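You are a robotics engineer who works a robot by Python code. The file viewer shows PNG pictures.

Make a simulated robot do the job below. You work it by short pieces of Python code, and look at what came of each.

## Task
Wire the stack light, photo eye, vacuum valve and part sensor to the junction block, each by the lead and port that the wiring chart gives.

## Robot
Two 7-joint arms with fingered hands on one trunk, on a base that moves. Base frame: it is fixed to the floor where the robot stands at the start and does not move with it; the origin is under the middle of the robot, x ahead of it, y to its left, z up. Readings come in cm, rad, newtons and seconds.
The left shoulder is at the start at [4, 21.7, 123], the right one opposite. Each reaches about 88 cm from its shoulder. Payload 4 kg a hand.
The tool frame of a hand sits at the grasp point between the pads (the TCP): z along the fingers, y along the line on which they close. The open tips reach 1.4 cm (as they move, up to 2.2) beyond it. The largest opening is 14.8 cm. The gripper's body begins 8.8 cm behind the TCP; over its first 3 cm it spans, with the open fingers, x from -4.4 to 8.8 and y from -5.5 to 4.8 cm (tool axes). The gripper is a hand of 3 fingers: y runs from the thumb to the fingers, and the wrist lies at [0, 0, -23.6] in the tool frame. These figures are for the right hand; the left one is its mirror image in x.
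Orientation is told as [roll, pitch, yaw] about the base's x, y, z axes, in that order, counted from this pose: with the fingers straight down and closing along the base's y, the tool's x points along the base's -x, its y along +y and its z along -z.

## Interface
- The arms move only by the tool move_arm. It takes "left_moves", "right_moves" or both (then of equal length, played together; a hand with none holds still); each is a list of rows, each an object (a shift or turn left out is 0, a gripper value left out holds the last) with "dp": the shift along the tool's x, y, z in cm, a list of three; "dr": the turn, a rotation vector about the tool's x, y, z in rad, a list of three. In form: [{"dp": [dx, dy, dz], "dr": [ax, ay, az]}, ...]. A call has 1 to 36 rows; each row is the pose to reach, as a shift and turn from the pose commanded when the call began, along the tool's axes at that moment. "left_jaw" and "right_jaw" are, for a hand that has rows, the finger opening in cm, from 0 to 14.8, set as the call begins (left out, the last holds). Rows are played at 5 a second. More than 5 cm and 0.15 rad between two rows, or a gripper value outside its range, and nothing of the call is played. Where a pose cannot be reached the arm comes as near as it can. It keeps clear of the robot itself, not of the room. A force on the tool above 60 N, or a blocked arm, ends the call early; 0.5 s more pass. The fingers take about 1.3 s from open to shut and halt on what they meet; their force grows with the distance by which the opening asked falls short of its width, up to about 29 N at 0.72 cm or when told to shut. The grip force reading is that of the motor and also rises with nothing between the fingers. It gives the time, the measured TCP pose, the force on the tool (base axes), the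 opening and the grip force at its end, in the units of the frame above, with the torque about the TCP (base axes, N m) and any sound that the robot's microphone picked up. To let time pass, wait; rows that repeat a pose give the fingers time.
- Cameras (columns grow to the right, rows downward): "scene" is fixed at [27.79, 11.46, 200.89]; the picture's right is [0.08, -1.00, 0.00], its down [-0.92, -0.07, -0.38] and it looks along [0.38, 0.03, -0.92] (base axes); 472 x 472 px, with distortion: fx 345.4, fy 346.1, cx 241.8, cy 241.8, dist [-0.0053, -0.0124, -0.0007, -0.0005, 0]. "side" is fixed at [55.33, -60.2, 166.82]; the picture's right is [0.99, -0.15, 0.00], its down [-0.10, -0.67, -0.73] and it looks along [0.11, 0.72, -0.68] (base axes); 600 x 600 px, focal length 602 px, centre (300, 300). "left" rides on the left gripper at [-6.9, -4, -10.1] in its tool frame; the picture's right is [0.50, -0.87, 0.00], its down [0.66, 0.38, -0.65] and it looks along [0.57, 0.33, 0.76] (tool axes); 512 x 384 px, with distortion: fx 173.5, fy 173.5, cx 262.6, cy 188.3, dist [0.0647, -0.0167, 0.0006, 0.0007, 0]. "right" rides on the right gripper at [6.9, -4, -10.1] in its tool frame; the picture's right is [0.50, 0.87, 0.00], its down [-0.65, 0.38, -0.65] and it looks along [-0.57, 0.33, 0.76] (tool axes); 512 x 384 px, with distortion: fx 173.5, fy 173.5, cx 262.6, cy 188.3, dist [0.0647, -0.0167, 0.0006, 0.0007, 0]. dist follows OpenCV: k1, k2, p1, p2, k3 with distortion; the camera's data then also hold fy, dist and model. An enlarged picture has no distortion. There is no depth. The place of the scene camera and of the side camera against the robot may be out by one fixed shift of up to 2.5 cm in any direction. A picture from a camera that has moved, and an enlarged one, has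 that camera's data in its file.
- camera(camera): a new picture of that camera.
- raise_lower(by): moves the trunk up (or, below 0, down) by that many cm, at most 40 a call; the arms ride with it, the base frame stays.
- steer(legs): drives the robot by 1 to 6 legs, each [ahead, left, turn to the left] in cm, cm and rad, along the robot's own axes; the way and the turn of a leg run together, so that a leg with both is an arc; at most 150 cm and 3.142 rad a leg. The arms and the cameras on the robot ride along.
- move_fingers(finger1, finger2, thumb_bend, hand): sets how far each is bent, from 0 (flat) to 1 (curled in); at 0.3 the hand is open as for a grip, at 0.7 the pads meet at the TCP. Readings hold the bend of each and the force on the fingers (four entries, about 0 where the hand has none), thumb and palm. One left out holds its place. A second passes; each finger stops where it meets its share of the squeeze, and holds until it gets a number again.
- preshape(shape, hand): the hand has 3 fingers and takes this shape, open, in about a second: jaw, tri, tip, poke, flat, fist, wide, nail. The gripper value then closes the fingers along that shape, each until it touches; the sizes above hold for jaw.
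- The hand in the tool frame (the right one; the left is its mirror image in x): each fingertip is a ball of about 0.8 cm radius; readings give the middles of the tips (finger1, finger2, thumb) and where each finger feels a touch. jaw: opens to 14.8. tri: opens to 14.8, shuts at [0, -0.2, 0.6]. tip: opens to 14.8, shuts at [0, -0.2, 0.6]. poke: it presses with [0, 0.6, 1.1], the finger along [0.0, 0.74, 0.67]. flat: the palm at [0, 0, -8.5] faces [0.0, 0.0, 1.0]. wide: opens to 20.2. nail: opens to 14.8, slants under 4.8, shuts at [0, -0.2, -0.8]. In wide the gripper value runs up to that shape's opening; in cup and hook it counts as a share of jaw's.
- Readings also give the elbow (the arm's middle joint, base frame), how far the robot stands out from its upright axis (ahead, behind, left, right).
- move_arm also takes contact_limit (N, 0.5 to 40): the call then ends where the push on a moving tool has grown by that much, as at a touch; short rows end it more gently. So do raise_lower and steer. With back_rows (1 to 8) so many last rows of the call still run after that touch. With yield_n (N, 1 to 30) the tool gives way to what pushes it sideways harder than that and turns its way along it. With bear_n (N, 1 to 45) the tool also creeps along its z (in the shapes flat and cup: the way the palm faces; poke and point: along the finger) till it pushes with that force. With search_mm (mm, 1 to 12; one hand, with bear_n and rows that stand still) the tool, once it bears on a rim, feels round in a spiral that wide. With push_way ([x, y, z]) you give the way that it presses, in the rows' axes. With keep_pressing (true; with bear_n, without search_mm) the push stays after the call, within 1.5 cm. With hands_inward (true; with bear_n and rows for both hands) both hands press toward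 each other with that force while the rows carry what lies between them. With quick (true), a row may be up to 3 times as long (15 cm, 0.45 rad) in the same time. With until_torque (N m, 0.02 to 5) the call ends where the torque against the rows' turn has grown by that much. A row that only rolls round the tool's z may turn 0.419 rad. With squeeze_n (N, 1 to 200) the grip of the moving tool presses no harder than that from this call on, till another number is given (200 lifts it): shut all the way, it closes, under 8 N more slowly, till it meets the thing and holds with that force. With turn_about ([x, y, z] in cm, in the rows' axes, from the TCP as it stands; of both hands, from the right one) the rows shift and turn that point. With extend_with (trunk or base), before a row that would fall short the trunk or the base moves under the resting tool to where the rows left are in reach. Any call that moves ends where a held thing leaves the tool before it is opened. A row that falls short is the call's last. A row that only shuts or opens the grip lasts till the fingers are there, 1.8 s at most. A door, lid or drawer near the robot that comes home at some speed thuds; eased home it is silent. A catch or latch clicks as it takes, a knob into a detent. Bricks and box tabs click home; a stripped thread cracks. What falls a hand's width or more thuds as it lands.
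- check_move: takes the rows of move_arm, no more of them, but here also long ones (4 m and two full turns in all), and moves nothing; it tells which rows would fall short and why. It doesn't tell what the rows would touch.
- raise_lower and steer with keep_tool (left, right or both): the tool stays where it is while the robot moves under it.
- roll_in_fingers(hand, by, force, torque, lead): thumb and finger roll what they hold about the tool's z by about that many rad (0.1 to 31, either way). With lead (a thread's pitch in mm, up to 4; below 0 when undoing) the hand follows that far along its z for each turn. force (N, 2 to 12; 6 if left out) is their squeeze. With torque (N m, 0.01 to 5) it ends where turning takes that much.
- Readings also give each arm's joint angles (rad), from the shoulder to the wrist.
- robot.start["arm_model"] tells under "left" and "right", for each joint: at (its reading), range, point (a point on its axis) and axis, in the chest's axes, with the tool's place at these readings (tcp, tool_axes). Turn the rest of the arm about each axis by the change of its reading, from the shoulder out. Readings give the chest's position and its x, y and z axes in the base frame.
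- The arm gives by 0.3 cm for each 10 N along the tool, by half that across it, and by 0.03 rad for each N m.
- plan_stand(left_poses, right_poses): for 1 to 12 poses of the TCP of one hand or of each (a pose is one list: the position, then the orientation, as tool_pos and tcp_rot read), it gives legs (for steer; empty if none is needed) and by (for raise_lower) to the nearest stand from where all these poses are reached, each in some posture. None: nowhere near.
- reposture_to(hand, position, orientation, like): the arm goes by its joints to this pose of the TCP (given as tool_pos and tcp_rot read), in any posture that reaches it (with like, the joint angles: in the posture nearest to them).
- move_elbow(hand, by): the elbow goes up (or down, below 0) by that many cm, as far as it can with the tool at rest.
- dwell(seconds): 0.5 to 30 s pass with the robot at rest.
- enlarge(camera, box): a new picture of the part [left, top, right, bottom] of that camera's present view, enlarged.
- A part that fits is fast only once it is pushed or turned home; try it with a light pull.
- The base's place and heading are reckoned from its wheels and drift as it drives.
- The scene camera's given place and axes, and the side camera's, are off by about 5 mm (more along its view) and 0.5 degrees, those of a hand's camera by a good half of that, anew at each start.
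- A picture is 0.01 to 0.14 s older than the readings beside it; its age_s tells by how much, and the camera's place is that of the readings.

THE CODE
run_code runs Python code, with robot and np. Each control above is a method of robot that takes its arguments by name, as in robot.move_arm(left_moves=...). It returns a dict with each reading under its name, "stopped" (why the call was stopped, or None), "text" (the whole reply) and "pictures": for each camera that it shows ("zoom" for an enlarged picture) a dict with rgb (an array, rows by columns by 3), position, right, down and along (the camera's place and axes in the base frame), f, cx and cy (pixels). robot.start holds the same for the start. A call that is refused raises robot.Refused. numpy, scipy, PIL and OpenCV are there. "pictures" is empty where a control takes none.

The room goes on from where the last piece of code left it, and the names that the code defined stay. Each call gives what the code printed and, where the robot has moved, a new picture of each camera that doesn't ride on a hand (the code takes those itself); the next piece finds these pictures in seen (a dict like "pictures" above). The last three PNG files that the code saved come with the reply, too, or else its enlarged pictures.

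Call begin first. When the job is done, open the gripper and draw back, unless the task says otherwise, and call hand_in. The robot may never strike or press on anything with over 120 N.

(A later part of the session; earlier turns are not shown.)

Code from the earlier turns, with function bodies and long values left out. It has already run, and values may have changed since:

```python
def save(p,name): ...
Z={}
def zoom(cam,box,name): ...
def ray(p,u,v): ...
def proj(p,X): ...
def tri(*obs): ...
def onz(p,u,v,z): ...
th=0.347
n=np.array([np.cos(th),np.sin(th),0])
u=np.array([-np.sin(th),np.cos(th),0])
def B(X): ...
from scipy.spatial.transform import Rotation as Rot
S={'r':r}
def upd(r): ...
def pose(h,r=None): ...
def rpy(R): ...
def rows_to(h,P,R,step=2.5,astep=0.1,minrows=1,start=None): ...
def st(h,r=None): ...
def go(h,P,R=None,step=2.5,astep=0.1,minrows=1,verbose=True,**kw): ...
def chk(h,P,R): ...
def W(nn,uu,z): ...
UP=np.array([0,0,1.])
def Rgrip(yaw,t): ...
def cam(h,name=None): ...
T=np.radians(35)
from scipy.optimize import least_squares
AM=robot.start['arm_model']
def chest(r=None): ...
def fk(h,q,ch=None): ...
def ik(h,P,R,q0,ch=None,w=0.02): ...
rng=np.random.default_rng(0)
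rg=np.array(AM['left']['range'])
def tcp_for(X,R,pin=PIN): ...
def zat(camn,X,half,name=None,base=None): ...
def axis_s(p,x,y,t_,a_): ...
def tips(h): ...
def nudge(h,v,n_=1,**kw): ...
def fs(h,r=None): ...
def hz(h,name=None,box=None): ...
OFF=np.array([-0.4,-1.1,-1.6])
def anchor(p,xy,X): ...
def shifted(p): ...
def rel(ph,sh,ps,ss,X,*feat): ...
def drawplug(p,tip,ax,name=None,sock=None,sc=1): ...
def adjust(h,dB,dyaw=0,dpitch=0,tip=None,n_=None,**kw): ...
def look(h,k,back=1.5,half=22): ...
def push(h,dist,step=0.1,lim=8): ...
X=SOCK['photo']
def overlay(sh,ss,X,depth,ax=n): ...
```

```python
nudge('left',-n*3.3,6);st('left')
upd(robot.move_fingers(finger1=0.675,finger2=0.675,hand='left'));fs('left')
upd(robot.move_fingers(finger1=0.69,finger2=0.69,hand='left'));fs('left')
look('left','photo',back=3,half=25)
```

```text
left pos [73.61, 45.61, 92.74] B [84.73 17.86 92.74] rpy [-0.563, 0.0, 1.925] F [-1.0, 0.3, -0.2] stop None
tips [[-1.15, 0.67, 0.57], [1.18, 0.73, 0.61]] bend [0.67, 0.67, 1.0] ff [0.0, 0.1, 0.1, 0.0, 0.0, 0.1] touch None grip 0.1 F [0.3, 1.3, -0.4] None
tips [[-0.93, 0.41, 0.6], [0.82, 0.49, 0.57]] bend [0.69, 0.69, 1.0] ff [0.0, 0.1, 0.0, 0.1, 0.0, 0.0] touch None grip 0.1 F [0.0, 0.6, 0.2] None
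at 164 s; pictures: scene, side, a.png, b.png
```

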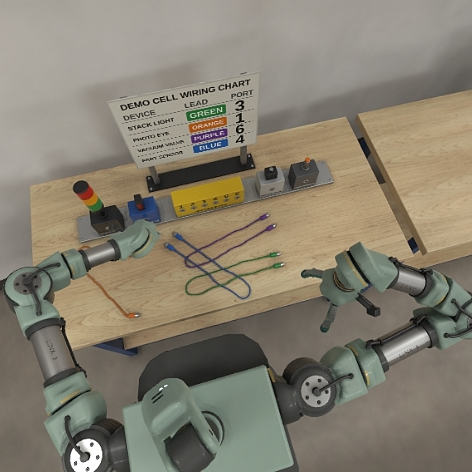

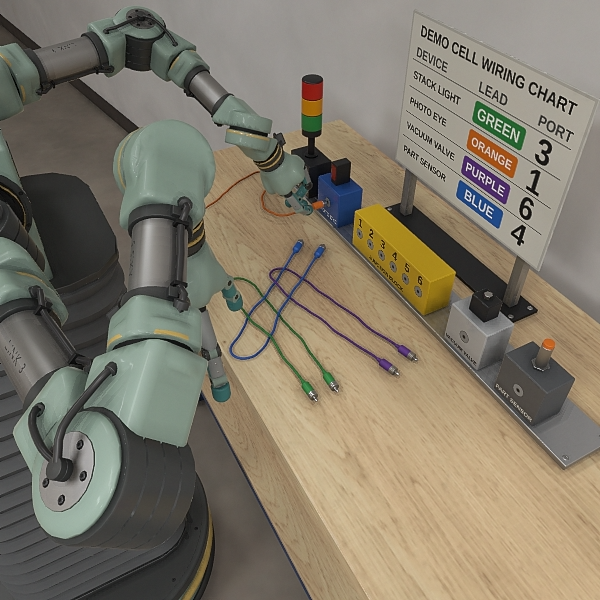

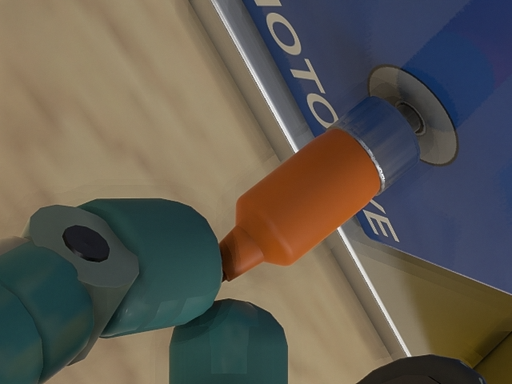

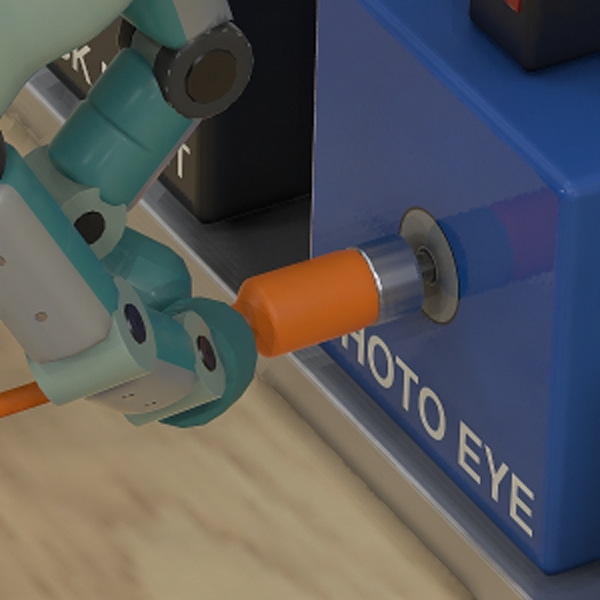

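```python
push('left',0.7,lim=6);fs('left')
push('left',0.5,lim=6);fs('left')
push('left',0.4,lim=6);fs('left')
look('left','photo',back=3,half=25)
```

```text
push 0.7 TCP [85.2  17.99 92.76] F [-0.55  0.02  0.21] ff [0.5, 0.0] tips [[-0.93, 0.41, 0.6], [0.82, 0.49, 0.57]]  []
tips [[-0.93, 0.41, 0.6], [0.82, 0.49, 0.57]] bend [0.69, 0.69, 1.0] ff [0.5, 0.0, 0.1, 0.1, 0.1, 0.0] touch [[-0.26, 0.42, 1.09], None, None] grip 0.3 F [0.1, -0.3, -0.3] None
push 0.5 TCP [85.66 17.96 92.71] F [-0.73 -0.26  0.39] ff [0.1, 0.4] tips [[-0.93, 0.41, 0.6], [0.91, 0.53, 0.56]]  []
tips [[-0.93, 0.41, 0.6], [0.91, 0.53, 0.56]] bend [0.69, 0.69, 1.0] ff [0.1, 0.4, 0.0, 0.1, 0.0, 0.0] touch [None, [0.58, 0.19, 1.25], None] grip 0.1 F [0.4, -0.6, 0.8] None
push 0.4 TCP [85.99 17.73 92.72] F [-3.15  0.73  1.38] ff [3.0, 3.1] tips [[-1.16, 0.58, 0.61], [0.43, 1.25, 0.79]]  []
tips [[-1.16, 0.58, 0.61], [0.43, 1.25, 0.79]] bend [0.67, 0.68, 1.0] ff [3.0, 3.1, 0.0, 0.0, 0.0, 0.0] touch [[-0.69, 0.54, 1.39], [0.31, 1.11, 1.44], None] grip 3.1 F [-3.2, -2.1, 2.1] None
at 174 s; pictures: scene, side, a.png, b.png
```

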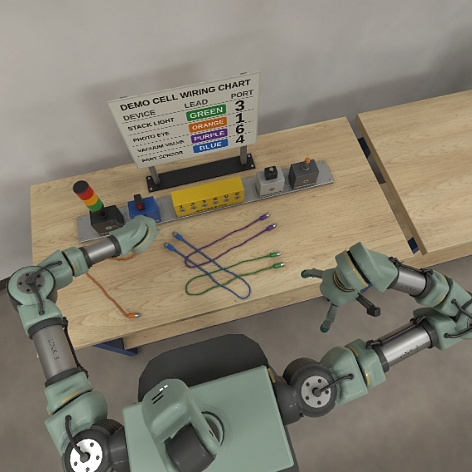

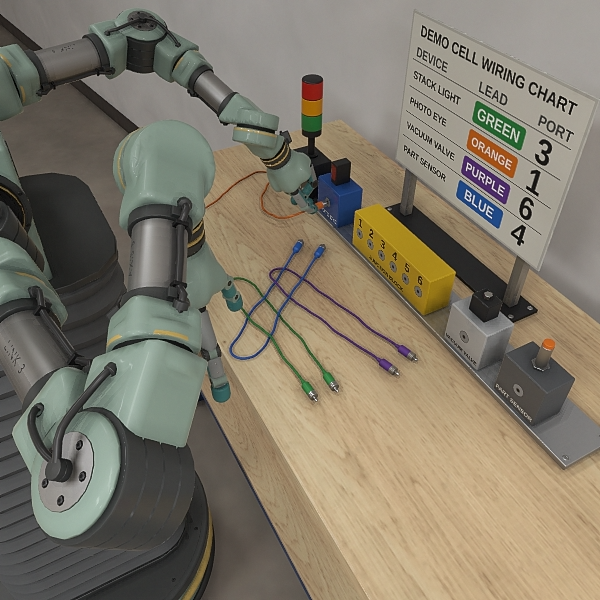

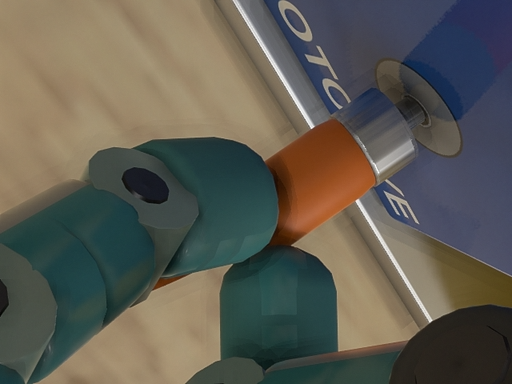

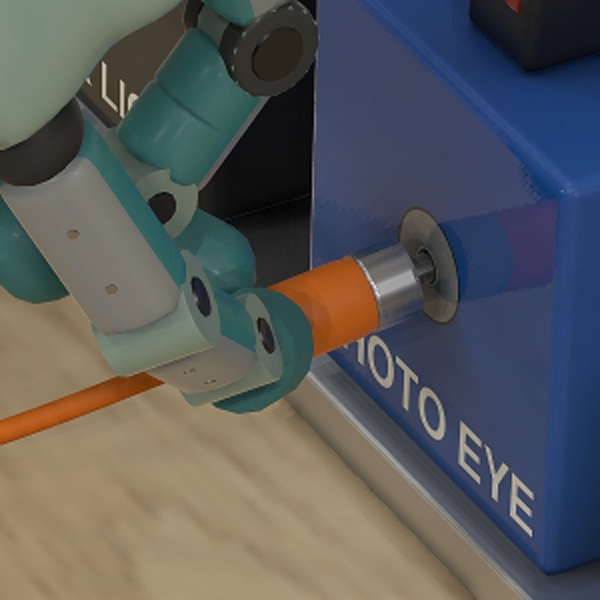

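```python
push('left',-0.9);fs('left')
print(S['r']['text'])
look('left','photo',back=3,half=25)
```

```text
push -0.9 TCP [85.5  18.02 92.96] F [0.17 0.02 0.57] ff [0.0, 0.0] tips [[-0.88, 0.53, 0.61], [0.84, 0.45, 0.6]] stopped in row 9 (left hand):  []
tips [[-0.88, 0.53, 0.61], [0.84, 0.45, 0.6]] bend [0.69, 0.69, 1.0] ff [0.0, 0.0, 0.0, 0.0, 0.0, 0.1] touch None grip 0.0 F [-0.1, 0.1, 0.6] None
clock: 177.0
left_tool_pos: [74.28, 46.02, 92.96]
left_tcp_rot: [-0.564, -0.001, 1.924]
left_force: [-0.1, 0.1, 0.6]
left_mean force: [0.15, 0.08, 0.57]
left_ft_torque: [0.0, -0.03, 0.04]
left_grip_width: 3.63
left_grasp_force: 0.0
left_shape: fingers
left_bend: [0.69, 0.69, 1.0]
left_finger forces: [0.0, 0.0, 0.0, 0.0, 0.0, 0.1]
left_fingertips: [[-0.88, 0.53, 0.61], [0.84, 0.45, 0.6], [-0.06, 2.83, -3.84]]
left_joint angles: [1.623, 0.365, -2.002, 1.574, -2.473, 1.204, 1.159]
left_elbow: [42.92, 58.58, 124.16]
right_tool_pos: [50.5, -10.9, 112.82]
right_tcp_rot: [0.002, 0.003, 0.349]
right_force: [-0.2, 1.2, 0.2]
right_mean force: [0.03, 0.14, -0.17]
right_ft_torque: [0.0, 0.01, 0.0]
right_grip_width: 14.8
right_grasp_force: 0.1
right_shape: jaw
right_bend: [0.3, 0.3, 0.3]
right_finger forces: [0.0, 0.1, 0.0, 0.0, 0.0, 0.0]
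right_fingertips: [[7.13, 4.11, 0.59], [-7.07, 4.07, 0.59], [0.02, -8.21, 0.62]]
right_joint angles: [1.784, 1.497, -1.127, 2.527, -1.967, 2.473, 1.742]
right_elbow: [45.31, -36.36, 126.07]
trunk travel left (down, up): [-40.4, 10.2]
robot x, y, heading: [16.89, 15.13, 0.35]
stands out: [65.6, 27.6, 39.5, 64.8]
chest position: [17.52, 15.05, 123.41]
chest axes: [[0.9402, 0.3406, -0.0037], [-0.3406, 0.9402, 0.0014], [0.004, 0.0, 1.0]]
at 177 s; pictures: scene, side, a.png, b.png
```

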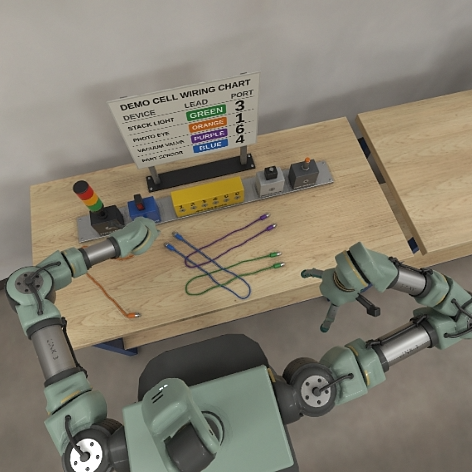

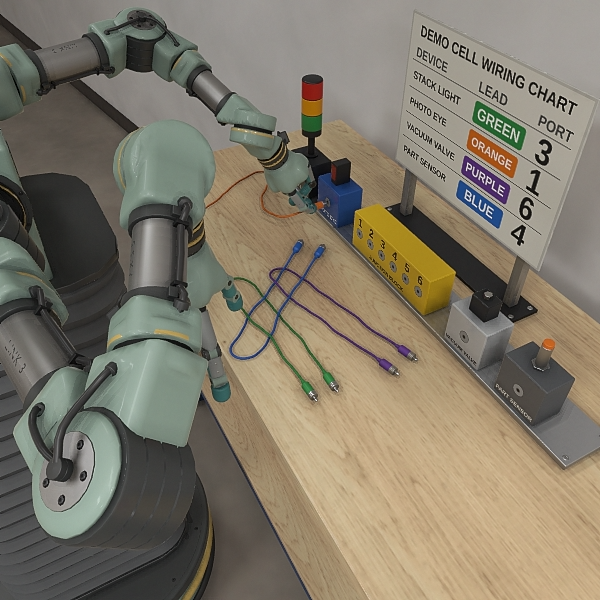

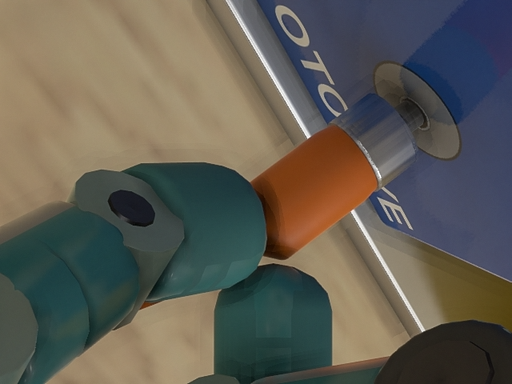

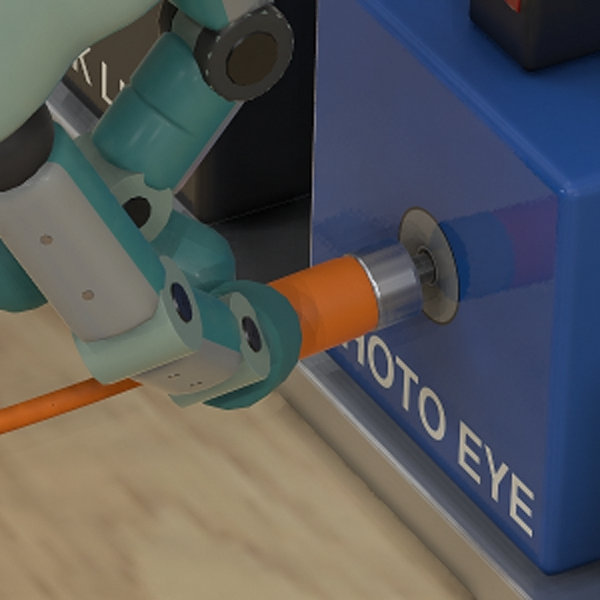

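```python
out,A,Bc=rel(Z['a'],(417,111),Z['b'],(428,266),X,((354.5,156.5),(365.5,290.5)))
d=B(-out[0]);print('yaw',d[1]/d[0],'pitch',d[2]/d[0])
overlay((417,111),(428,266),X,0.2)
```

```text
hand cam shift [-0.18  0.69 -0.52]
rel [-1.35  0.03 -0.16] [0.06, 0.06]
yaw -0.024727469807647128 pitch 0.11772374031780997
at 177 s; pictures: d.png
```

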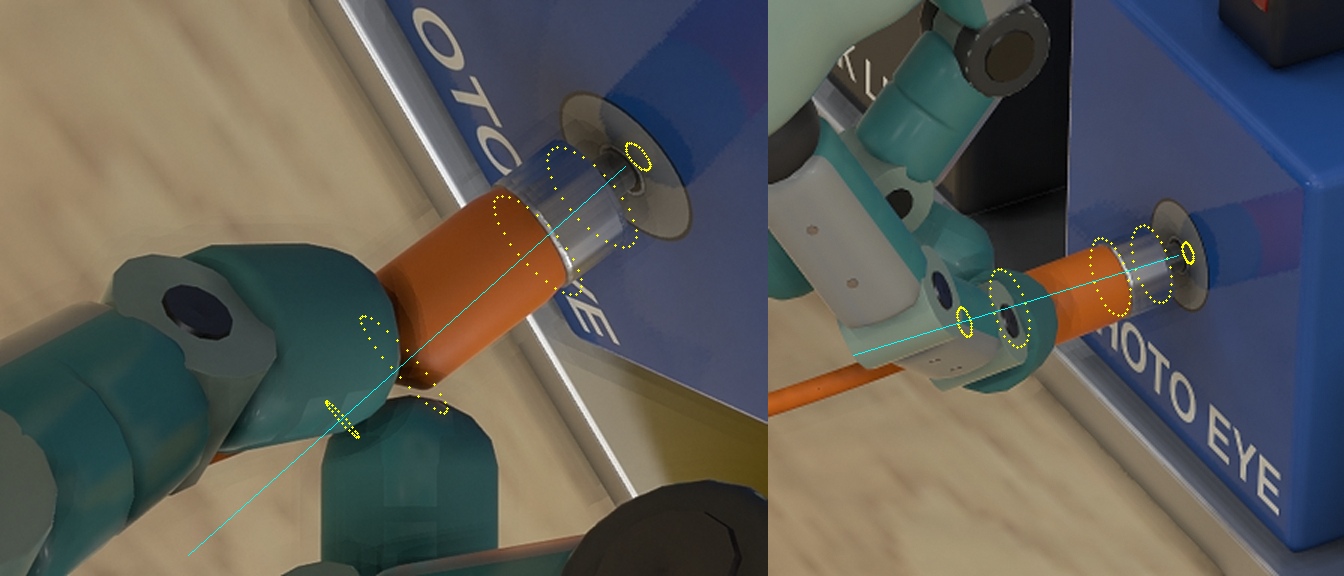

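```python
def toB(h,nn,uu,z,k=4,**kw):
    p=B(pose(h)[0]);return nudge(h,W(*(np.array([nn,uu,z])-p)),k,**kw)
upd(robot.move_fingers(finger1=0.645,finger2=0.645,hand='left'))
toB('left',86.35,17.85,92.25);st('left')
for b_ in (0.665,0.68,0.72):
    upd(robot.move_fingers(finger1=b_,finger2=b_,hand='left'));fs('left')
nudge('left',UP*0.35,4);upd(robot.dwell(seconds=0.5));st('left');fs('left')
look('left','photo',back=3,half=25)
```

```text
left pos [75.02, 46.11, 92.23] B [86.23 17.85 92.23] rpy [-0.564, -0.001, 1.924] F [0.3, -0.7, 0.1] stop None
tips [[-1.29, 0.81, 0.65], [1.35, 0.79, 0.62]] bend [0.66, 0.66, 1.0] ff [2.2, 1.7, 0.1, 0.0, 0.0, 0.0] touch [[-0.68, 0.62, 0.91], [0.67, 0.66, 0.79], None] grip 2.1 F [-0.8, 0.1, -0.3] None
tips [[-1.22, 0.49, 0.63], [1.22, 0.52, 0.74]] bend [0.67, 0.67, 1.0] ff [10.3, 8.6, 0.0, 0.0, 0.1, 0.1] touch [[-0.65, 0.4, 0.93], [0.69, 0.44, 0.93], None] grip 9.2 F [-7.5, -0.5, 0.1] None
tips [[-1.38, 0.62, 0.56], [1.12, 0.59, 0.55]] bend [0.67, 0.67, 1.0] ff [8.6, 7.9, 0.1, 0.0, 0.0, 0.0] touch [[-0.8, 0.48, 0.85], [0.69, 0.61, 0.74], None] grip 8.4 F [-4.1, -1.3, 0.0] None
left pos [74.97, 46.14, 92.48] B [86.19 17.89 92.48] rpy [-0.559, -0.001, 1.924] F [-5.71, -1.09, -0.61] stop None
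tips [[-1.32, 0.65, 0.57], [1.12, 0.59, 0.55]] bend [0.66, 0.67, 1.0] ff [9.0, 7.8, 0.0, 0.1, 0.0, 0.1] touch [[-0.83, 0.51, 0.96], [0.6, 0.5, 0.78], None] grip 8.7 F [-6.6, -0.5, -0.2] None
at 184 s; pictures: scene, side, a.png, b.png
```

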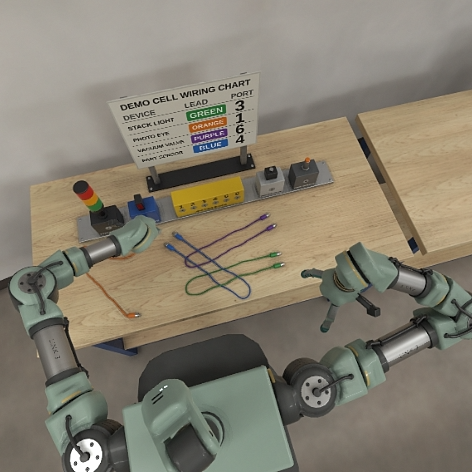

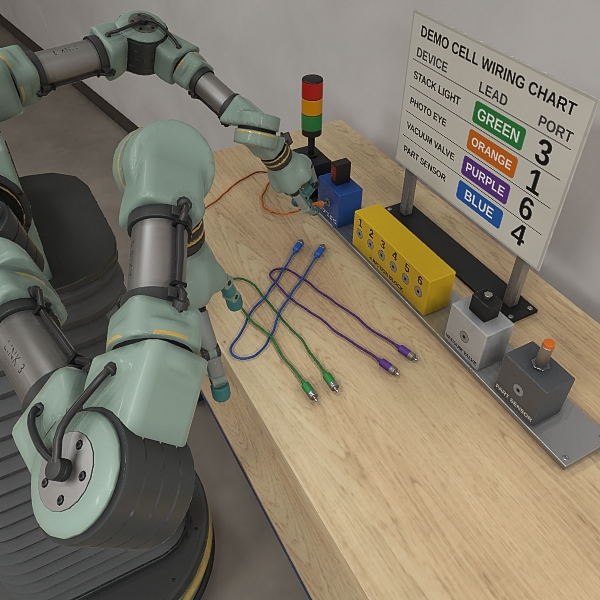

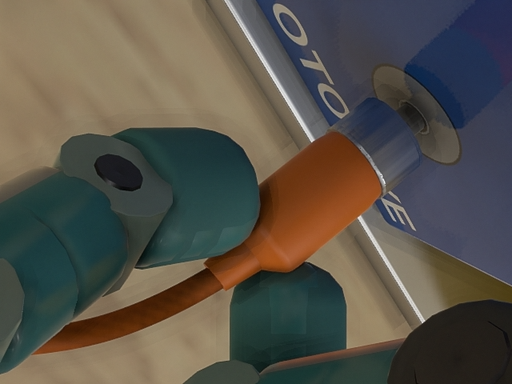

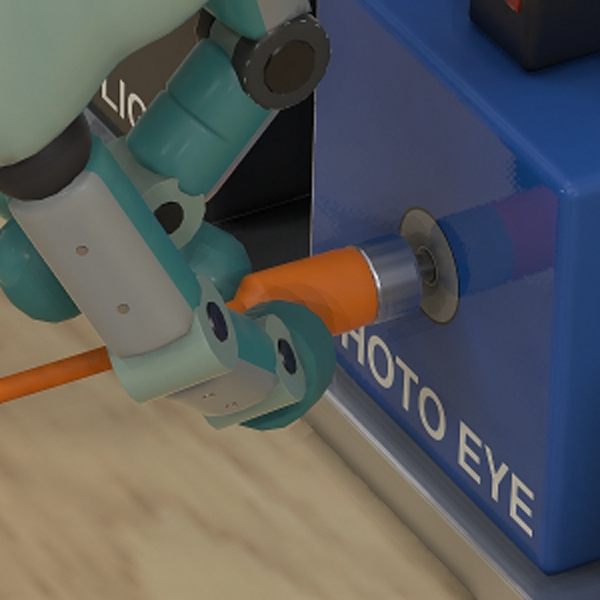

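```python
push('left',-0.3)
upd(robot.move_fingers(finger1=0.65,finger2=0.65,hand='left'));fs('left');st('left')
toB('left',85.45,17.87,92.55);st('left')
for b_ in (0.67,0.685,0.70,0.72):
    upd(robot.move_fingers(finger1=b_,finger2=b_,hand='left'));fs('left');st('left')
look('left','photo',back=3,half=25)
```

```text
push -0.3 TCP [86.03 17.74 92.56] F [-4.84 -0.45 -0.23] ff [6.3, 6.5] tips [[-0.99, 0.6, 0.51], [0.78, 0.61, 0.42]]  []
tips [[-1.5, 0.79, 0.59], [1.56, 0.91, 0.5]] bend [0.65, 0.65, 1.0] ff [0.1, 0.1, 0.1, 0.0, 0.0, 0.0] touch None grip 0.1 F [0.5, 0.0, 0.6] None
left pos [74.85, 46.1, 92.61] B [86.07 17.9  92.61] rpy [-0.562, 0.0, 1.923] F [-0.68, -0.3, -0.08] stop None
left pos [74.29, 45.65, 92.54] B [85.39 17.66 92.54] rpy [-0.562, 0.0, 1.923] F [0.0, 1.1, -0.4] stop None
tips [[-1.22, 0.72, 0.49], [1.2, 0.74, 0.59]] bend [0.67, 0.67, 1.0] ff [0.2, 0.0, 0.0, 0.0, 0.1, 0.0] touch None grip 0.5 F [0.0, 0.5, 1.0] None
left pos [74.29, 45.63, 92.52] B [85.38 17.65 92.52] rpy [-0.562, -0.002, 1.923] F [-0.08, 0.1, 0.04] stop None
tips [[-0.88, 0.43, 0.43], [1.1, 0.52, 0.51]] bend [0.69, 0.68, 1.0] ff [1.9, 1.5, 0.0, 0.0, 0.0, 0.1] touch [[-0.42, 0.26, 0.72], [0.47, 0.35, 0.68], None] grip 1.6 F [0.0, -0.5, 0.5] None
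left pos [74.27, 45.61, 92.51] B [85.35 17.63 92.51] rpy [-0.562, 0.0, 1.923] F [-0.59, 0.08, 0.15] stop None
tips [[-0.74, 0.39, 0.93], [0.86, 0.35, 0.78]] bend [0.68, 0.68, 1.0] ff [6.2, 6.3, 0.0, 0.1, 0.1, 0.1] touch [[-0.22, 0.32, 1.12], [0.44, 0.31, 1.09], None] grip 6.4 F [-5.5, -2.5, -0.7] None
left pos [74.03, 45.71, 92.4] B [85.16 17.81 92.4 ] rpy [-0.557, 0.0, 1.924] F [-3.7, -1.35, 0.14] stop None
tips [[-1.04, 0.57, 0.64], [0.86, 0.43, 0.58]] bend [0.68, 0.69, 1.0] ff [1.9, 2.1, 0.1, 0.1, 0.0, 0.0] touch [[-0.38, 0.45, 0.89], [0.28, 0.55, 0.94], None] grip 2.0 F [-0.7, 0.6, -0.2] None
left pos [74.25, 45.72, 92.32] B [85.37 17.74 92.32] rpy [-0.563, 0.0, 1.923] F [-3.01, -0.91, 0.07] stop None
at 193 s; pictures: scene, side, a.png, b.png
```

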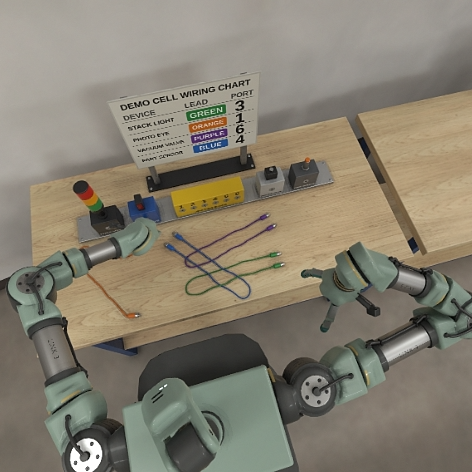

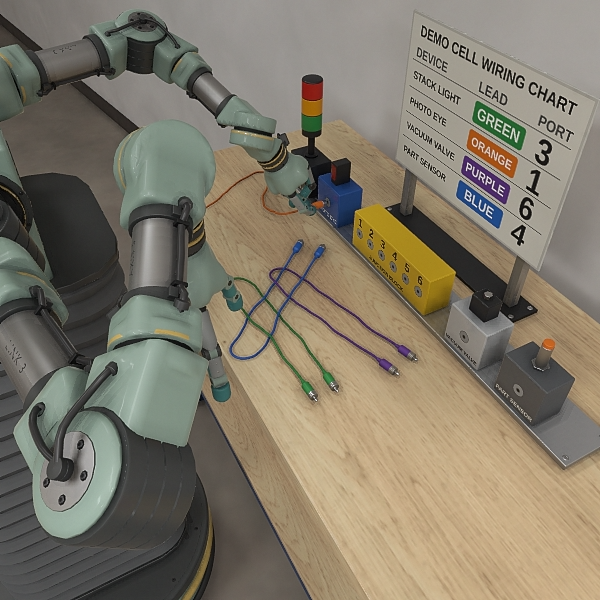

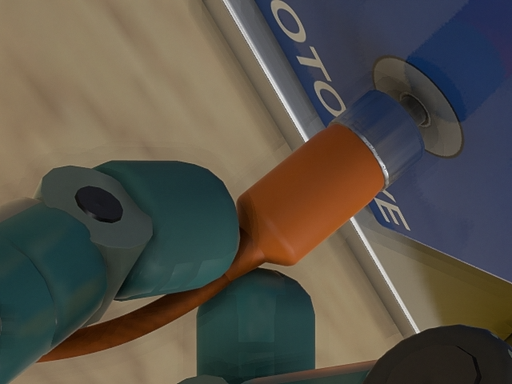

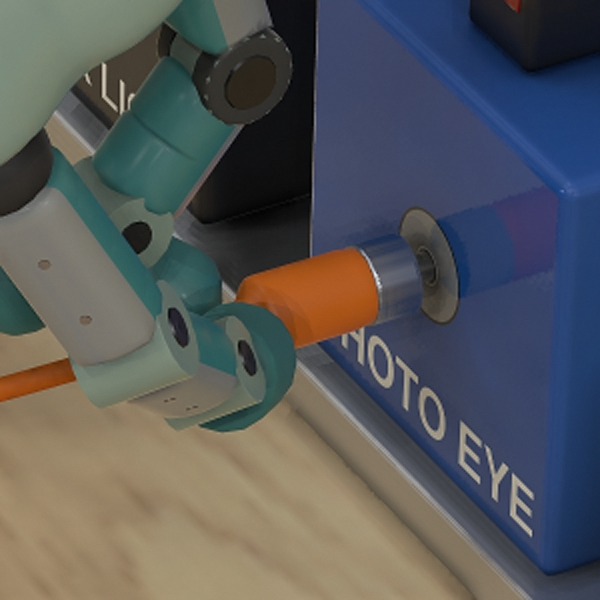

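```python
for i in range(3):
    push('left',0.3,lim=8);fs('left')
look('left','photo',back=3,half=25)
```

```text
push 0.3 TCP [85.61 17.73 92.49] F [-2.1   0.36  0.29] ff [2.8, 1.7] tips [[-0.91, 0.61, 0.5], [0.92, 0.71, 0.39]]  []
tips [[-0.91, 0.61, 0.5], [0.92, 0.71, 0.39]] bend [0.69, 0.69, 1.0] ff [2.8, 1.7, 0.1, 0.1, 0.0, 0.0] touch [[-0.31, 0.66, 0.66], [0.34, 0.69, 0.76], None] grip 2.6 F [-0.7, -0.7, 0.3] None
push 0.3 TCP [85.82 17.73 92.5 ] F [-4.5   0.76  0.28] ff [4.0, 2.4] tips [[-0.91, 0.61, 0.5], [0.94, 0.81, 0.41]]  []
tips [[-0.91, 0.61, 0.5], [0.94, 0.81, 0.41]] bend [0.69, 0.68, 1.0] ff [4.0, 2.4, 0.0, 0.1, 0.0, 0.1] touch [[-0.38, 0.57, 0.74], [0.4, 0.88, 0.72], None] grip 3.7 F [-4.1, -1.2, 0.0] None
push 0.3 TCP [86.19 17.75 92.62] F [-5.63  1.41  0.22] ff [6.1, 1.9] tips [[-0.78, 0.87, 0.56], [0.94, 0.84, 0.22]]  []
tips [[-0.78, 0.87, 0.56], [0.94, 0.84, 0.22]] bend [0.69, 0.69, 1.0] ff [6.1, 1.9, 0.0, 0.1, 0.1, 0.1] touch [[-0.45, 0.54, 0.82], [0.6, 0.69, 0.79], None] grip 3.6 F [-6.3, -1.7, 0.9] None
at 198 s; pictures: scene, side, a.png, b.png
```

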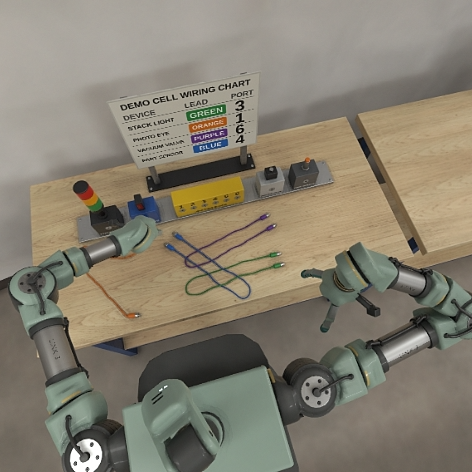

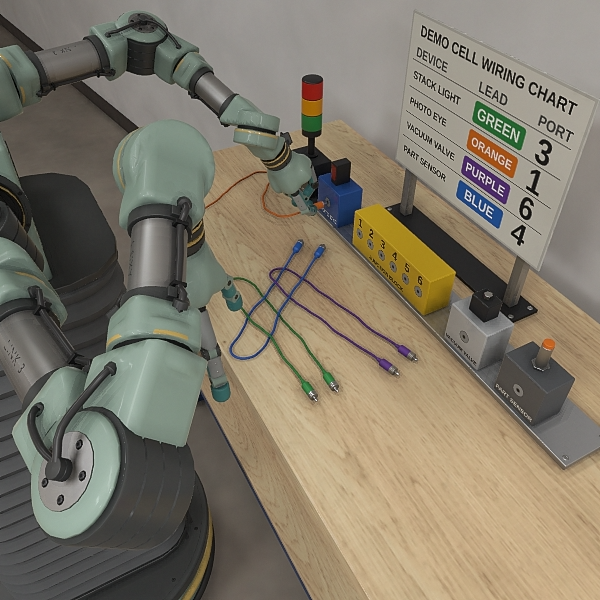

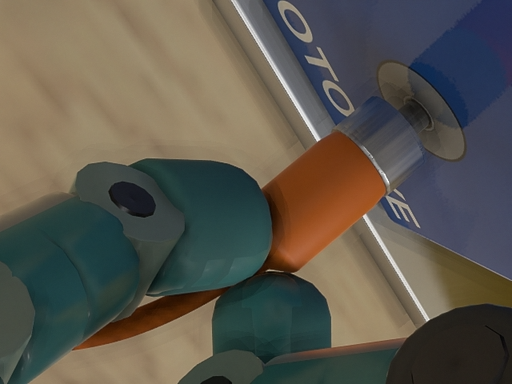

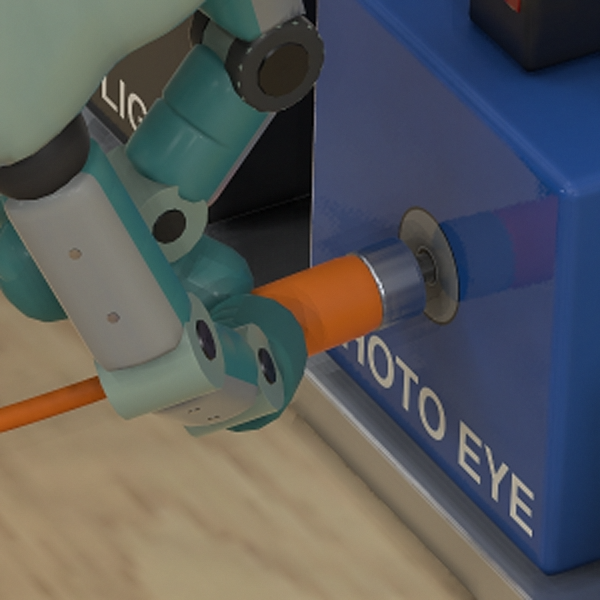

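```python
nudge('left',u*0.3+UP*0.2,3)
push('left',0.3,lim=8);fs('left')
push('left',0.3,lim=8);fs('left')
look('left','photo',back=3,half=25)
```

```text
push 0.3 TCP [86.36 18.23 92.72] F [-7.9   1.86  0.37] ff [8.7, 1.6] tips [[-0.82, 0.91, 0.45], [1.06, 1.18, -0.05]]  []
tips [[-0.82, 0.91, 0.45], [1.06, 1.18, -0.05]] bend [0.69, 0.69, 1.0] ff [8.7, 1.6, 0.1, 0.0, 0.0, 0.0] touch [[-0.48, 0.72, 0.82], [0.39, 1.51, 0.66], None] grip 5.0 F [-8.2, -0.5, 0.6] None
push 0.3 TCP [86.53 18.15 92.61] F [-10.68   2.63   0.76] ff [10.9, 2.2] tips [[-0.81, 0.96, 0.46], [1.01, 1.43, -0.07]]  []
tips [[-0.81, 0.96, 0.46], [1.01, 1.43, -0.07]] bend [0.68, 0.69, 1.0] ff [10.9, 2.2, 0.1, 0.0, 0.0, 0.1] touch [[-0.48, 0.85, 0.84], [0.4, 1.56, 0.69], None] grip 6.2 F [-10.5, -0.3, 1.1] None
at 202 s; pictures: scene, side, a.png, b.png
```

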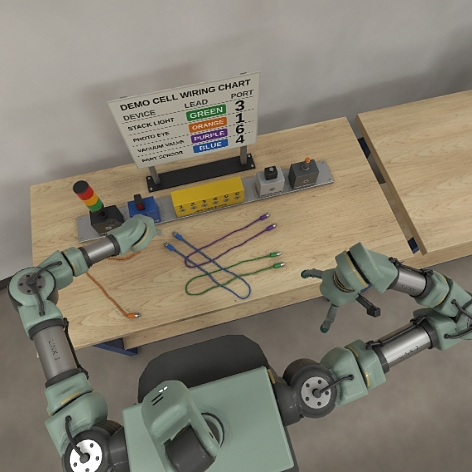

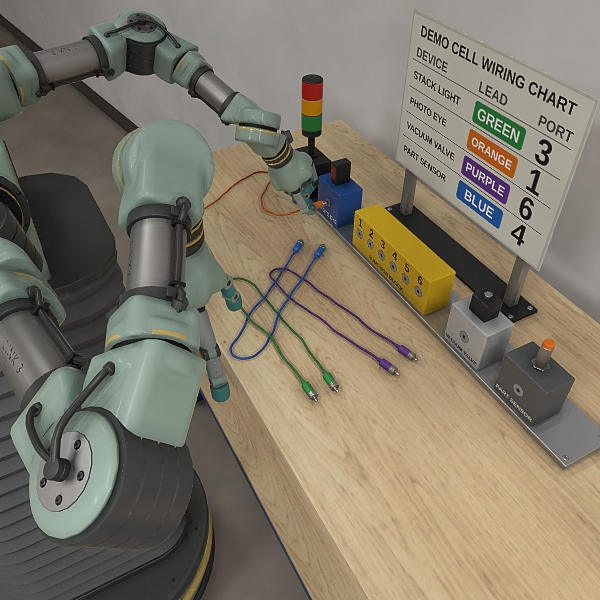

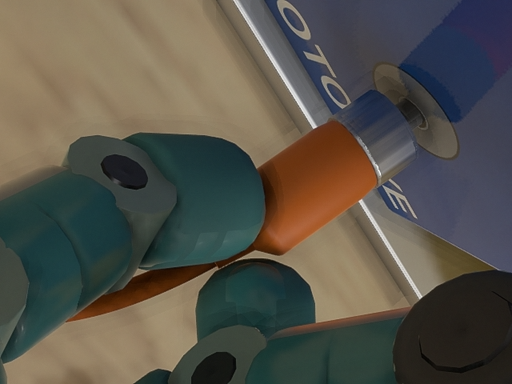

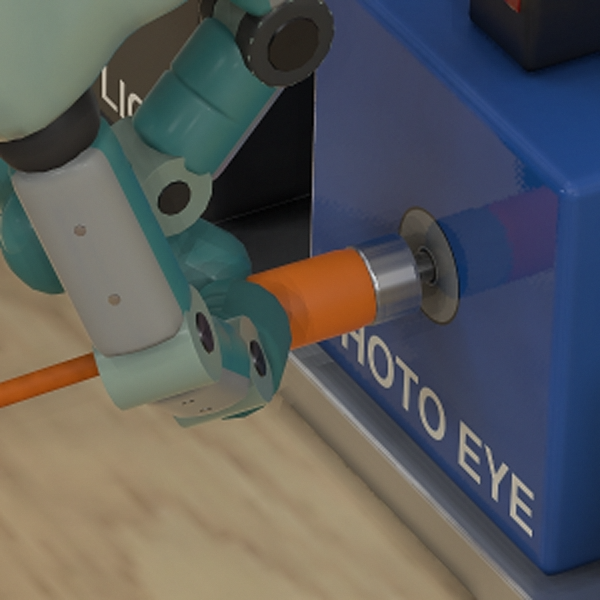

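```python
push('left',0.3,lim=8);fs('left')
push('left',0.3,lim=8);fs('left')
look('left','photo',back=3,half=25)
```

```text
push 0.3 TCP [86.88 18.2  92.72] F [-10.45   3.32   1.29] ff [9.7, 0.1] tips [[-0.76, 1.33, 0.51], [0.62, 1.39, -0.49]]  []
tips [[-0.76, 1.33, 0.51], [0.62, 1.39, -0.49]] bend [0.68, 0.71, 1.0] ff [9.7, 0.1, 0.0, 0.0, 0.1, 0.0] touch [[-0.51, 1.04, 0.78], None, None] grip 4.8 F [-11.1, 0.4, 0.6] None
push 0.3 TCP [87.62 18.17 92.72] F [-0.44  1.49  0.32] ff [1.7, 0.0] tips [[-0.67, 0.3, 0.36], [0.49, 1.38, -0.9]]  []
tips [[-0.67, 0.3, 0.36], [0.49, 1.38, -0.9]] bend [0.71, 0.73, 1.0] ff [1.7, 0.0, 0.0, 0.0, 0.0, 0.1] touch [[-0.15, 0.61, 1.18], None, None] grip 0.2 F [-1.1, 1.0, 1.0] None
at 206 s; pictures: scene, side, a.png, b.png
```

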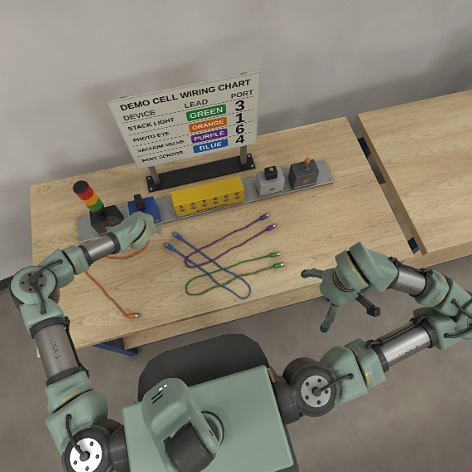

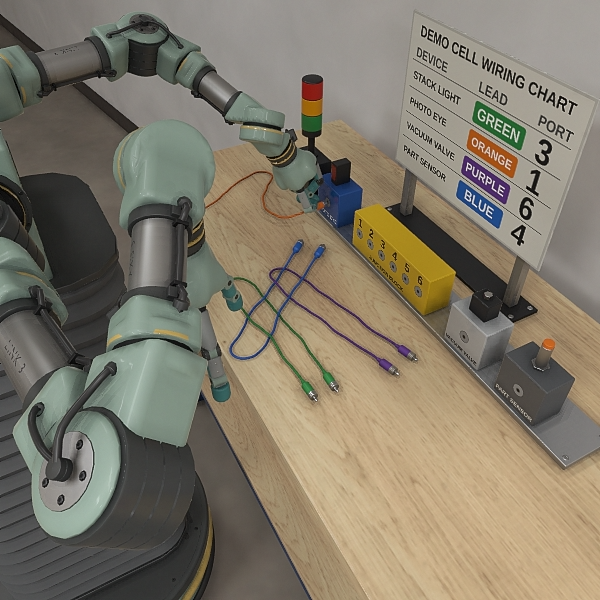

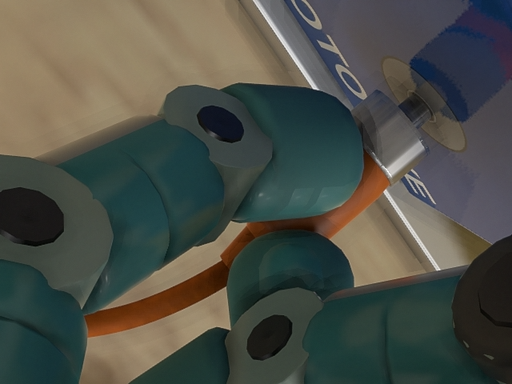

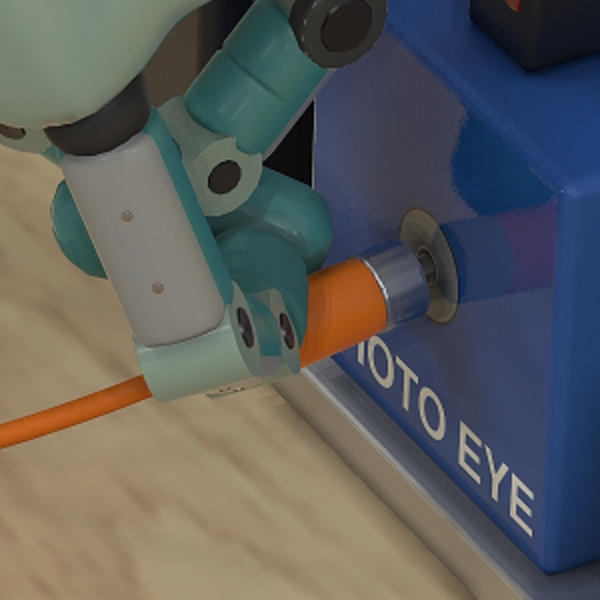

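```python
nudge('left',UP*2.0+u*0.3,4)
upd(robot.move_fingers(finger1=0.60,finger2=0.60,hand='left'))
nudge('left',UP*4.0-n*3,4)
upd(robot.preshape(shape='tri',hand='left'))
upd(robot.move_arm(left_moves=[{'dp':[0,0,0]}]*6,left_jaw=3.2));fs('left')
T2=np.radians(74);R2=Rgrip(th,T2);C3=np.array([0,0,0.85])
Gs=W(86.8,17.88,91.65)
chk('left',tcp_for(Gs+UP*4-n*1,R2,C3),R2)
chk('left',tcp_for(Gs,R2,C3),R2)
zat('side',X-3*n-W(*OFF),25,'b')
```

```text
tips [[-2.2, 1.22, 0.58], [2.04, 1.2, 0.53]] bend [0.61, 0.62, 0.61] ff [0.1, 0.0, 0.1, 0.0, 0.1, 0.0] touch None grip 0.1 F [0.0, 0.4, -0.8] None
left hand would fall short: row 2, 3 (row 2: joint 3, 5 at its end (1 is at the shoulder); short by 0.7 cm and 0.157 rad; another posture of the arm reaches the last pose; with extend_with the robot looks for a place from which the rows are in reach)
left fingertips at the last pose, as now bent (base frame): [[73.4, 47.9, 94.6], [74.8, 44.1, 94.6], [75.1, 46.3, 98.1]]
left hand would fall short: row 2, 3 (row 2: joint 3, 5 at its end (1 is at the shoulder); short by 1.7 cm and 0.175 rad; another posture of the arm reaches the last pose; with extend_with the robot looks for a place from which the rows are in reach)
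left fingertips at the last pose, as now bent (base frame): [[74.4, 48.3, 90.6], [75.8, 44.4, 90.6], [76.0, 46.6, 94.1]]
at 214 s; pictures: scene, side, b.png
```

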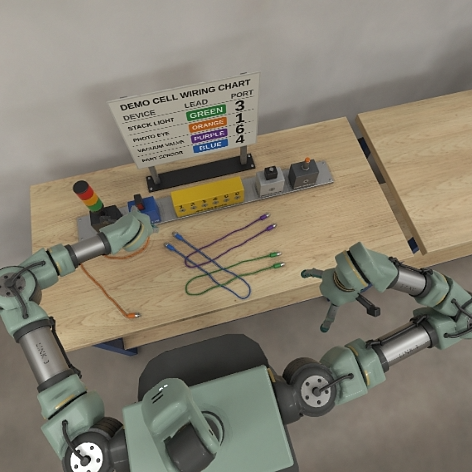

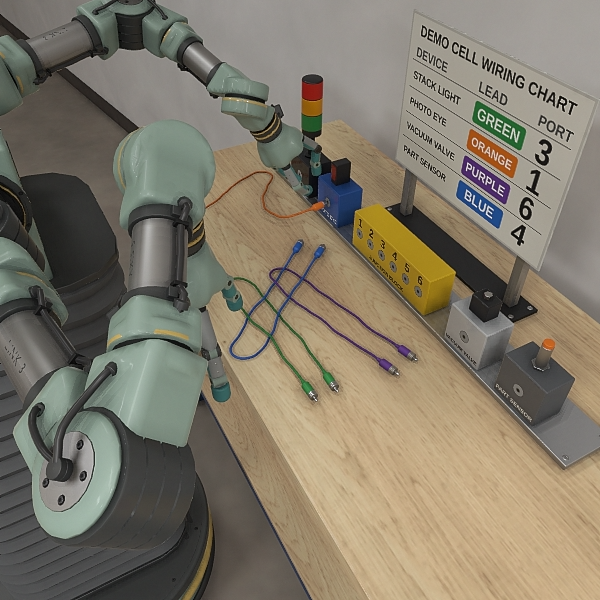

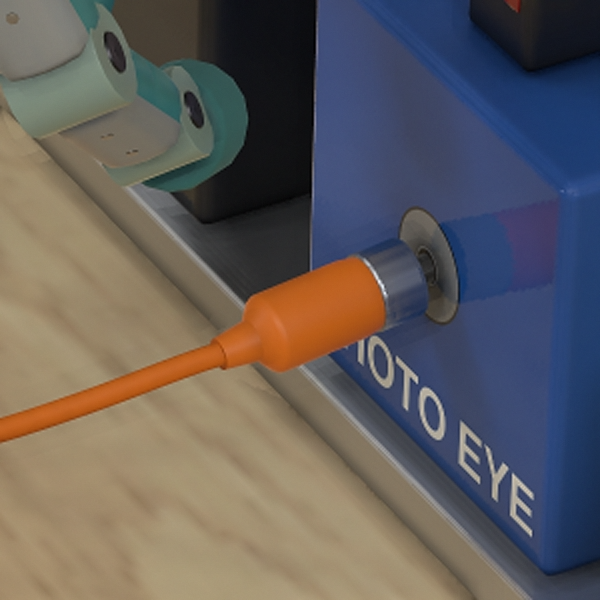

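```python
def chest_at(nn,uu,dz=0,dh=0):
    return W(nn+0.6,uu,123.0+dz),Rot.from_euler('z',th+dh).as_matrix()
print(B(chest()[0]))
def margin(h,q):
    rg=np.array(AM[h]['range']);return np.minimum(q-rg[:,0],rg[:,1]-q)
qc=np.array(S['r']['left_joint angles'])
Pt=tcp_for(Gs,R2,C3)
for nn,uu,dz in [(21,8,0),(21,8,-10),(21,8,-20),(12,8,0),(12,8,-10),(12,8,-20),(21,-4,0),(21,-4,-10),(21,-12,0),(21,-12,-10),(21,20,0),(21,20,-10)]:
    q,e,el=ik('left',Pt,R2,qc,ch=chest_at(nn,uu,dz),w=0.1)
    print((nn,uu,dz),q,round(e,2),B(el),round(margin('left',q).min(),2))
sols=[]
for k in range(30):
    q,e,el=ik('left',Pt,R2,rng.uniform(rg[:,0],rg[:,1]))
    if e<0.3 and not any(np.abs(q-s).max()<0.4 for s in sols):
        sols.append(q);print(q,round(e,2),B(el),round(margin('left',q).min(),2))
```

```text
[ 21.59   8.19 123.47]
(21, 8, 0) [ 1.78 -0.05 -2.57  1.56 -2.86  1.3   2.02] 10.17 [ 61.28  26.1  128.28] 0.0
(21, 8, -10) [ 2.02 -0.01 -2.57  1.79 -2.86  1.31  2.07] 7.52 [ 59.09  27.57 126.82] 0.0
(21, 8, -20) [ 2.23  0.05 -2.57  1.92 -2.86  1.25  2.09] 4.39 [ 55.45  29.94 123.75] 0.0
(12, 8, 0) [ 1.62 -0.03 -2.57  1.14 -2.86  0.98  1.99] 7.29 [ 52.71  26.89 122.64] 0.0
(12, 8, -10) [ 1.88  0.03 -2.57  1.41 -2.86  1.03  2.01] 5.33 [ 51.77  29.09 121.79] 0.0
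(12, 8, -20) [ 2.08  0.09 -2.57  1.57 -2.86  1.01  2.03] 2.65 [ 49.24  31.13 118.83] 0.0
(21, -4, 0) [ 0.34 -0.4   0.57  1.71 -2.86  0.86 -1.24] 3.28 [39.11  4.88 91.71] 0.0
(21, -4, -10) [ 0.4  -0.4   0.57  1.85 -2.86  1.   -1.26] 7.55 [40.86  4.89 82.54] 0.0
(21, -12, 0) [ 0.32 -0.13  0.48  1.71 -2.86  0.94 -1.01] 2.06 [39.28  6.19 89.46] 0.0
(21, -12, -10) [ 0.34  0.33  0.12  1.84 -2.86  1.01 -0.41] 5.2 [39.53 21.73 81.62] 0.0
(21, 20, 0) [ 1.7  -0.29 -2.57  1.4  -2.86  1.39  2.04] 6.18 [ 59.69  29.54 125.24] 0.0
(21, 20, -10) [ 1.96 -0.27 -2.57  1.64 -2.86  1.41  2.14] 3.27 [ 58.25  30.16 123.89] 0.0
[ 0.65  0.37 -1.05  1.71  2.34  1.31  0.89] 0.0 [47.39 40.76 96.58] 0.52
[ 0.66  0.38 -1.07  1.71 -0.07 -1.31 -1.51] 0.0 [47.58 40.9  96.79] 0.78
at 214 s; pictures: none, as the robot has not moved
```

```python
def ike(h,P,R,q0,ch=None,ez=118):
    rg=np.array(AM[h]['range']);mid=rg.mean(1);half=(rg[:,1]-rg[:,0])/2
    def f(q):
        p,Rr,js=fk(h,q,ch)
        return np.r_[p-P,30*Rot.from_matrix(Rr.T@R).as_rotvec(),0.02*(q-q0),0.2*((q-mid)/half)**4,0.03*(js[3][2]-ez)]
    s=least_squares(f,np.clip(q0,rg[:,0]+.01,rg[:,1]-.01),bounds=(rg[:,0],rg[:,1]))
    return s.x,np.linalg.norm(s.fun[:6]),fk(h,s.x,ch)[2][3]
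q=np.array([1.2,0.4,-1.6,1.71,-0.5,-1.31,-1.51])
for nm,P_,R_ in [('steep',Pt,R2),('mid',W(86,18,93),Rgrip(th,0.95)),('ins',W(86,18,92.6),Rgrip(th,T)),('turn',W(79,21,94),Rgrip(th-1,T)),('pick',W(76,25,88),Rgrip(th-2,T))]:
    q,e,el=ike('left',P_,R_,q);print(nm,q,round(e,2),B(el),round(margin('left',q).min(),2))
```

```text
steep [ 1.42  0.32 -2.24  1.71  0.4  -1.65 -0.42] 0.0 [ 59.91  38.97 116.39] 0.33
mid [ 1.42  0.43 -1.92  1.74  0.74 -1.42 -0.95] 0.0 [ 59.    42.53 117.55] 0.65
ins [ 1.41  0.42 -1.71  1.57  1.22 -1.4  -1.39] 0.0 [ 59.28  41.9  117.81] 0.82
turn [ 1.35  0.76 -1.57  1.69  1.7  -0.97 -2.97] 0.0 [ 53.07  52.78 117.43] 0.04
pick [ 1.41  0.55 -1.84  1.02 -1.27  1.47 -2.18] 0.0 [ 57.25  46.44 117.44] 0.72
at 214 s; pictures: none, as the robot has not moved
```

```python
Rm=Rgrip(th,0.75)
Pm=W(70,22,112)
go('left',Pm,Rm)
q,e,el=ike('left',Pm,Rm,np.array([1.42,0.43,-1.92,1.74,0.74,-1.42,-0.95]),ez=122);print(q,e,B(el),S['r']['left_joint angles'])
def repo(h,P,R,q):
    r=upd(robot.reposture_to(hand=h,position=[float(x) for x in P],orientation=[float(x) for x in rpy(R)],like=[float(x) for x in q]))
    st(h);print(r[h+'_joint angles'],B(np.array(r[h+'_elbow'])));return r
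repo('left',Pm,Rm,q)
chk('left',tcp_for(Gs+UP*5-n*2,R2,C3),R2)
```

```text
left pos [58.32, 44.38, 112.14] B [ 69.94  21.9  112.14] rpy [-0.751, 0.0, 1.919] F [-0.4, 0.1, 0.4] stop None
   err [ 0.03  0.11 -0.14] 0.002
[ 1.53  0.63 -1.28  2.38  1.85 -2.35 -0.7 ] 0.003268464703480591 [ 56.08  49.14 122.98] [2.11, 0.6, -1.972, 2.396, -2.574, 1.63, 1.398]
left pos [58.43, 44.59, 111.99] B [ 70.11  22.06 111.99] rpy [-0.747, -0.001, 1.922] F [-0.2, 0.5, 0.4] stop None
[1.595, 0.637, -1.347, 2.395, 1.834, -2.292, -0.684] [ 56.16  49.45 125.  ]
every row is in reach
left fingertips at the last pose, as now bent (base frame): [[72.4, 47.3, 95.6], [73.8, 43.4, 95.6], [74.0, 45.6, 99.1]]
at 223 s; pictures: scene, side
```

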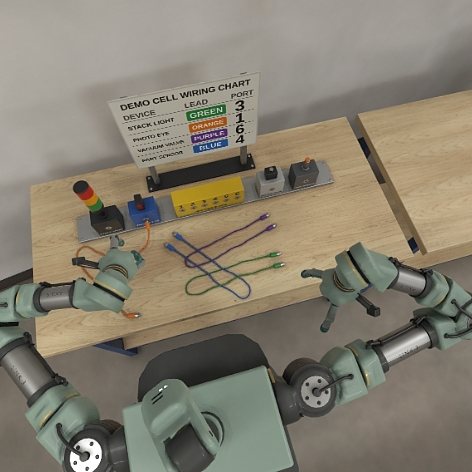

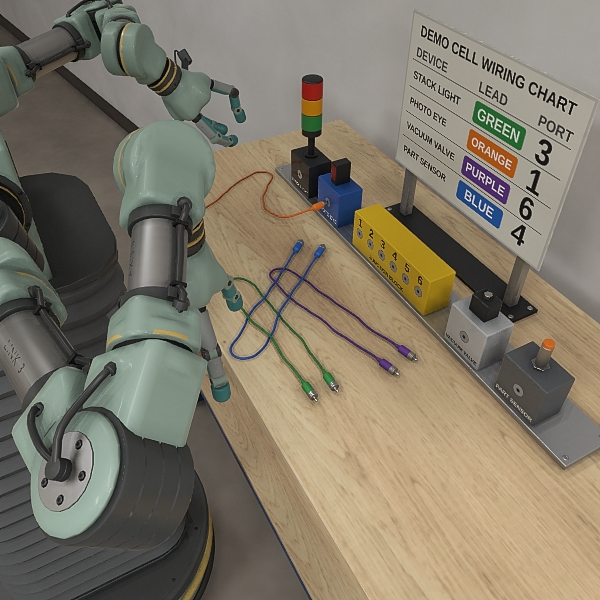

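```python
go('left',tcp_for(Gs+UP*9-n*3,R2,C3),R2)
go('left',tcp_for(Gs+UP*4-n*0.5,R2,C3),R2,step=1,contact_limit=6)
print(S['r']['left_joint angles'],B(np.array(S['r']['left_elbow'])),[B(j) for j in fk('left',S['r']['left_joint angles'])[2][4:]])
cam('left','a');zoom('side',[170,100,370,300],'b')
```

```text
left pos [71.99, 44.9, 101.03] B [ 82.97  17.74 101.03] rpy [-1.295, -0.004, 1.909] F [-0.2, 0.1, 0.7] stop None
   err [-0.03  0.13 -0.15] 0.01
left pos [74.21, 45.88, 95.86] B [85.39 17.91 95.86] rpy [-1.293, 0.002, 1.918] F [-0.8, -0.1, 0.3] stop None
   err [0.1  0.01 0.02] 0.002
[1.105, 0.487, -1.628, 1.838, 0.267, -1.635, -0.979] [ 55.34  44.53 107.94] [array([ 59.27,  36.34, 105.42]), array([ 62.48,  17.94, 102.63]), array([ 67.77,  17.96, 101.15])]
at 228 s; pictures: scene, side, a.png, b.png
```

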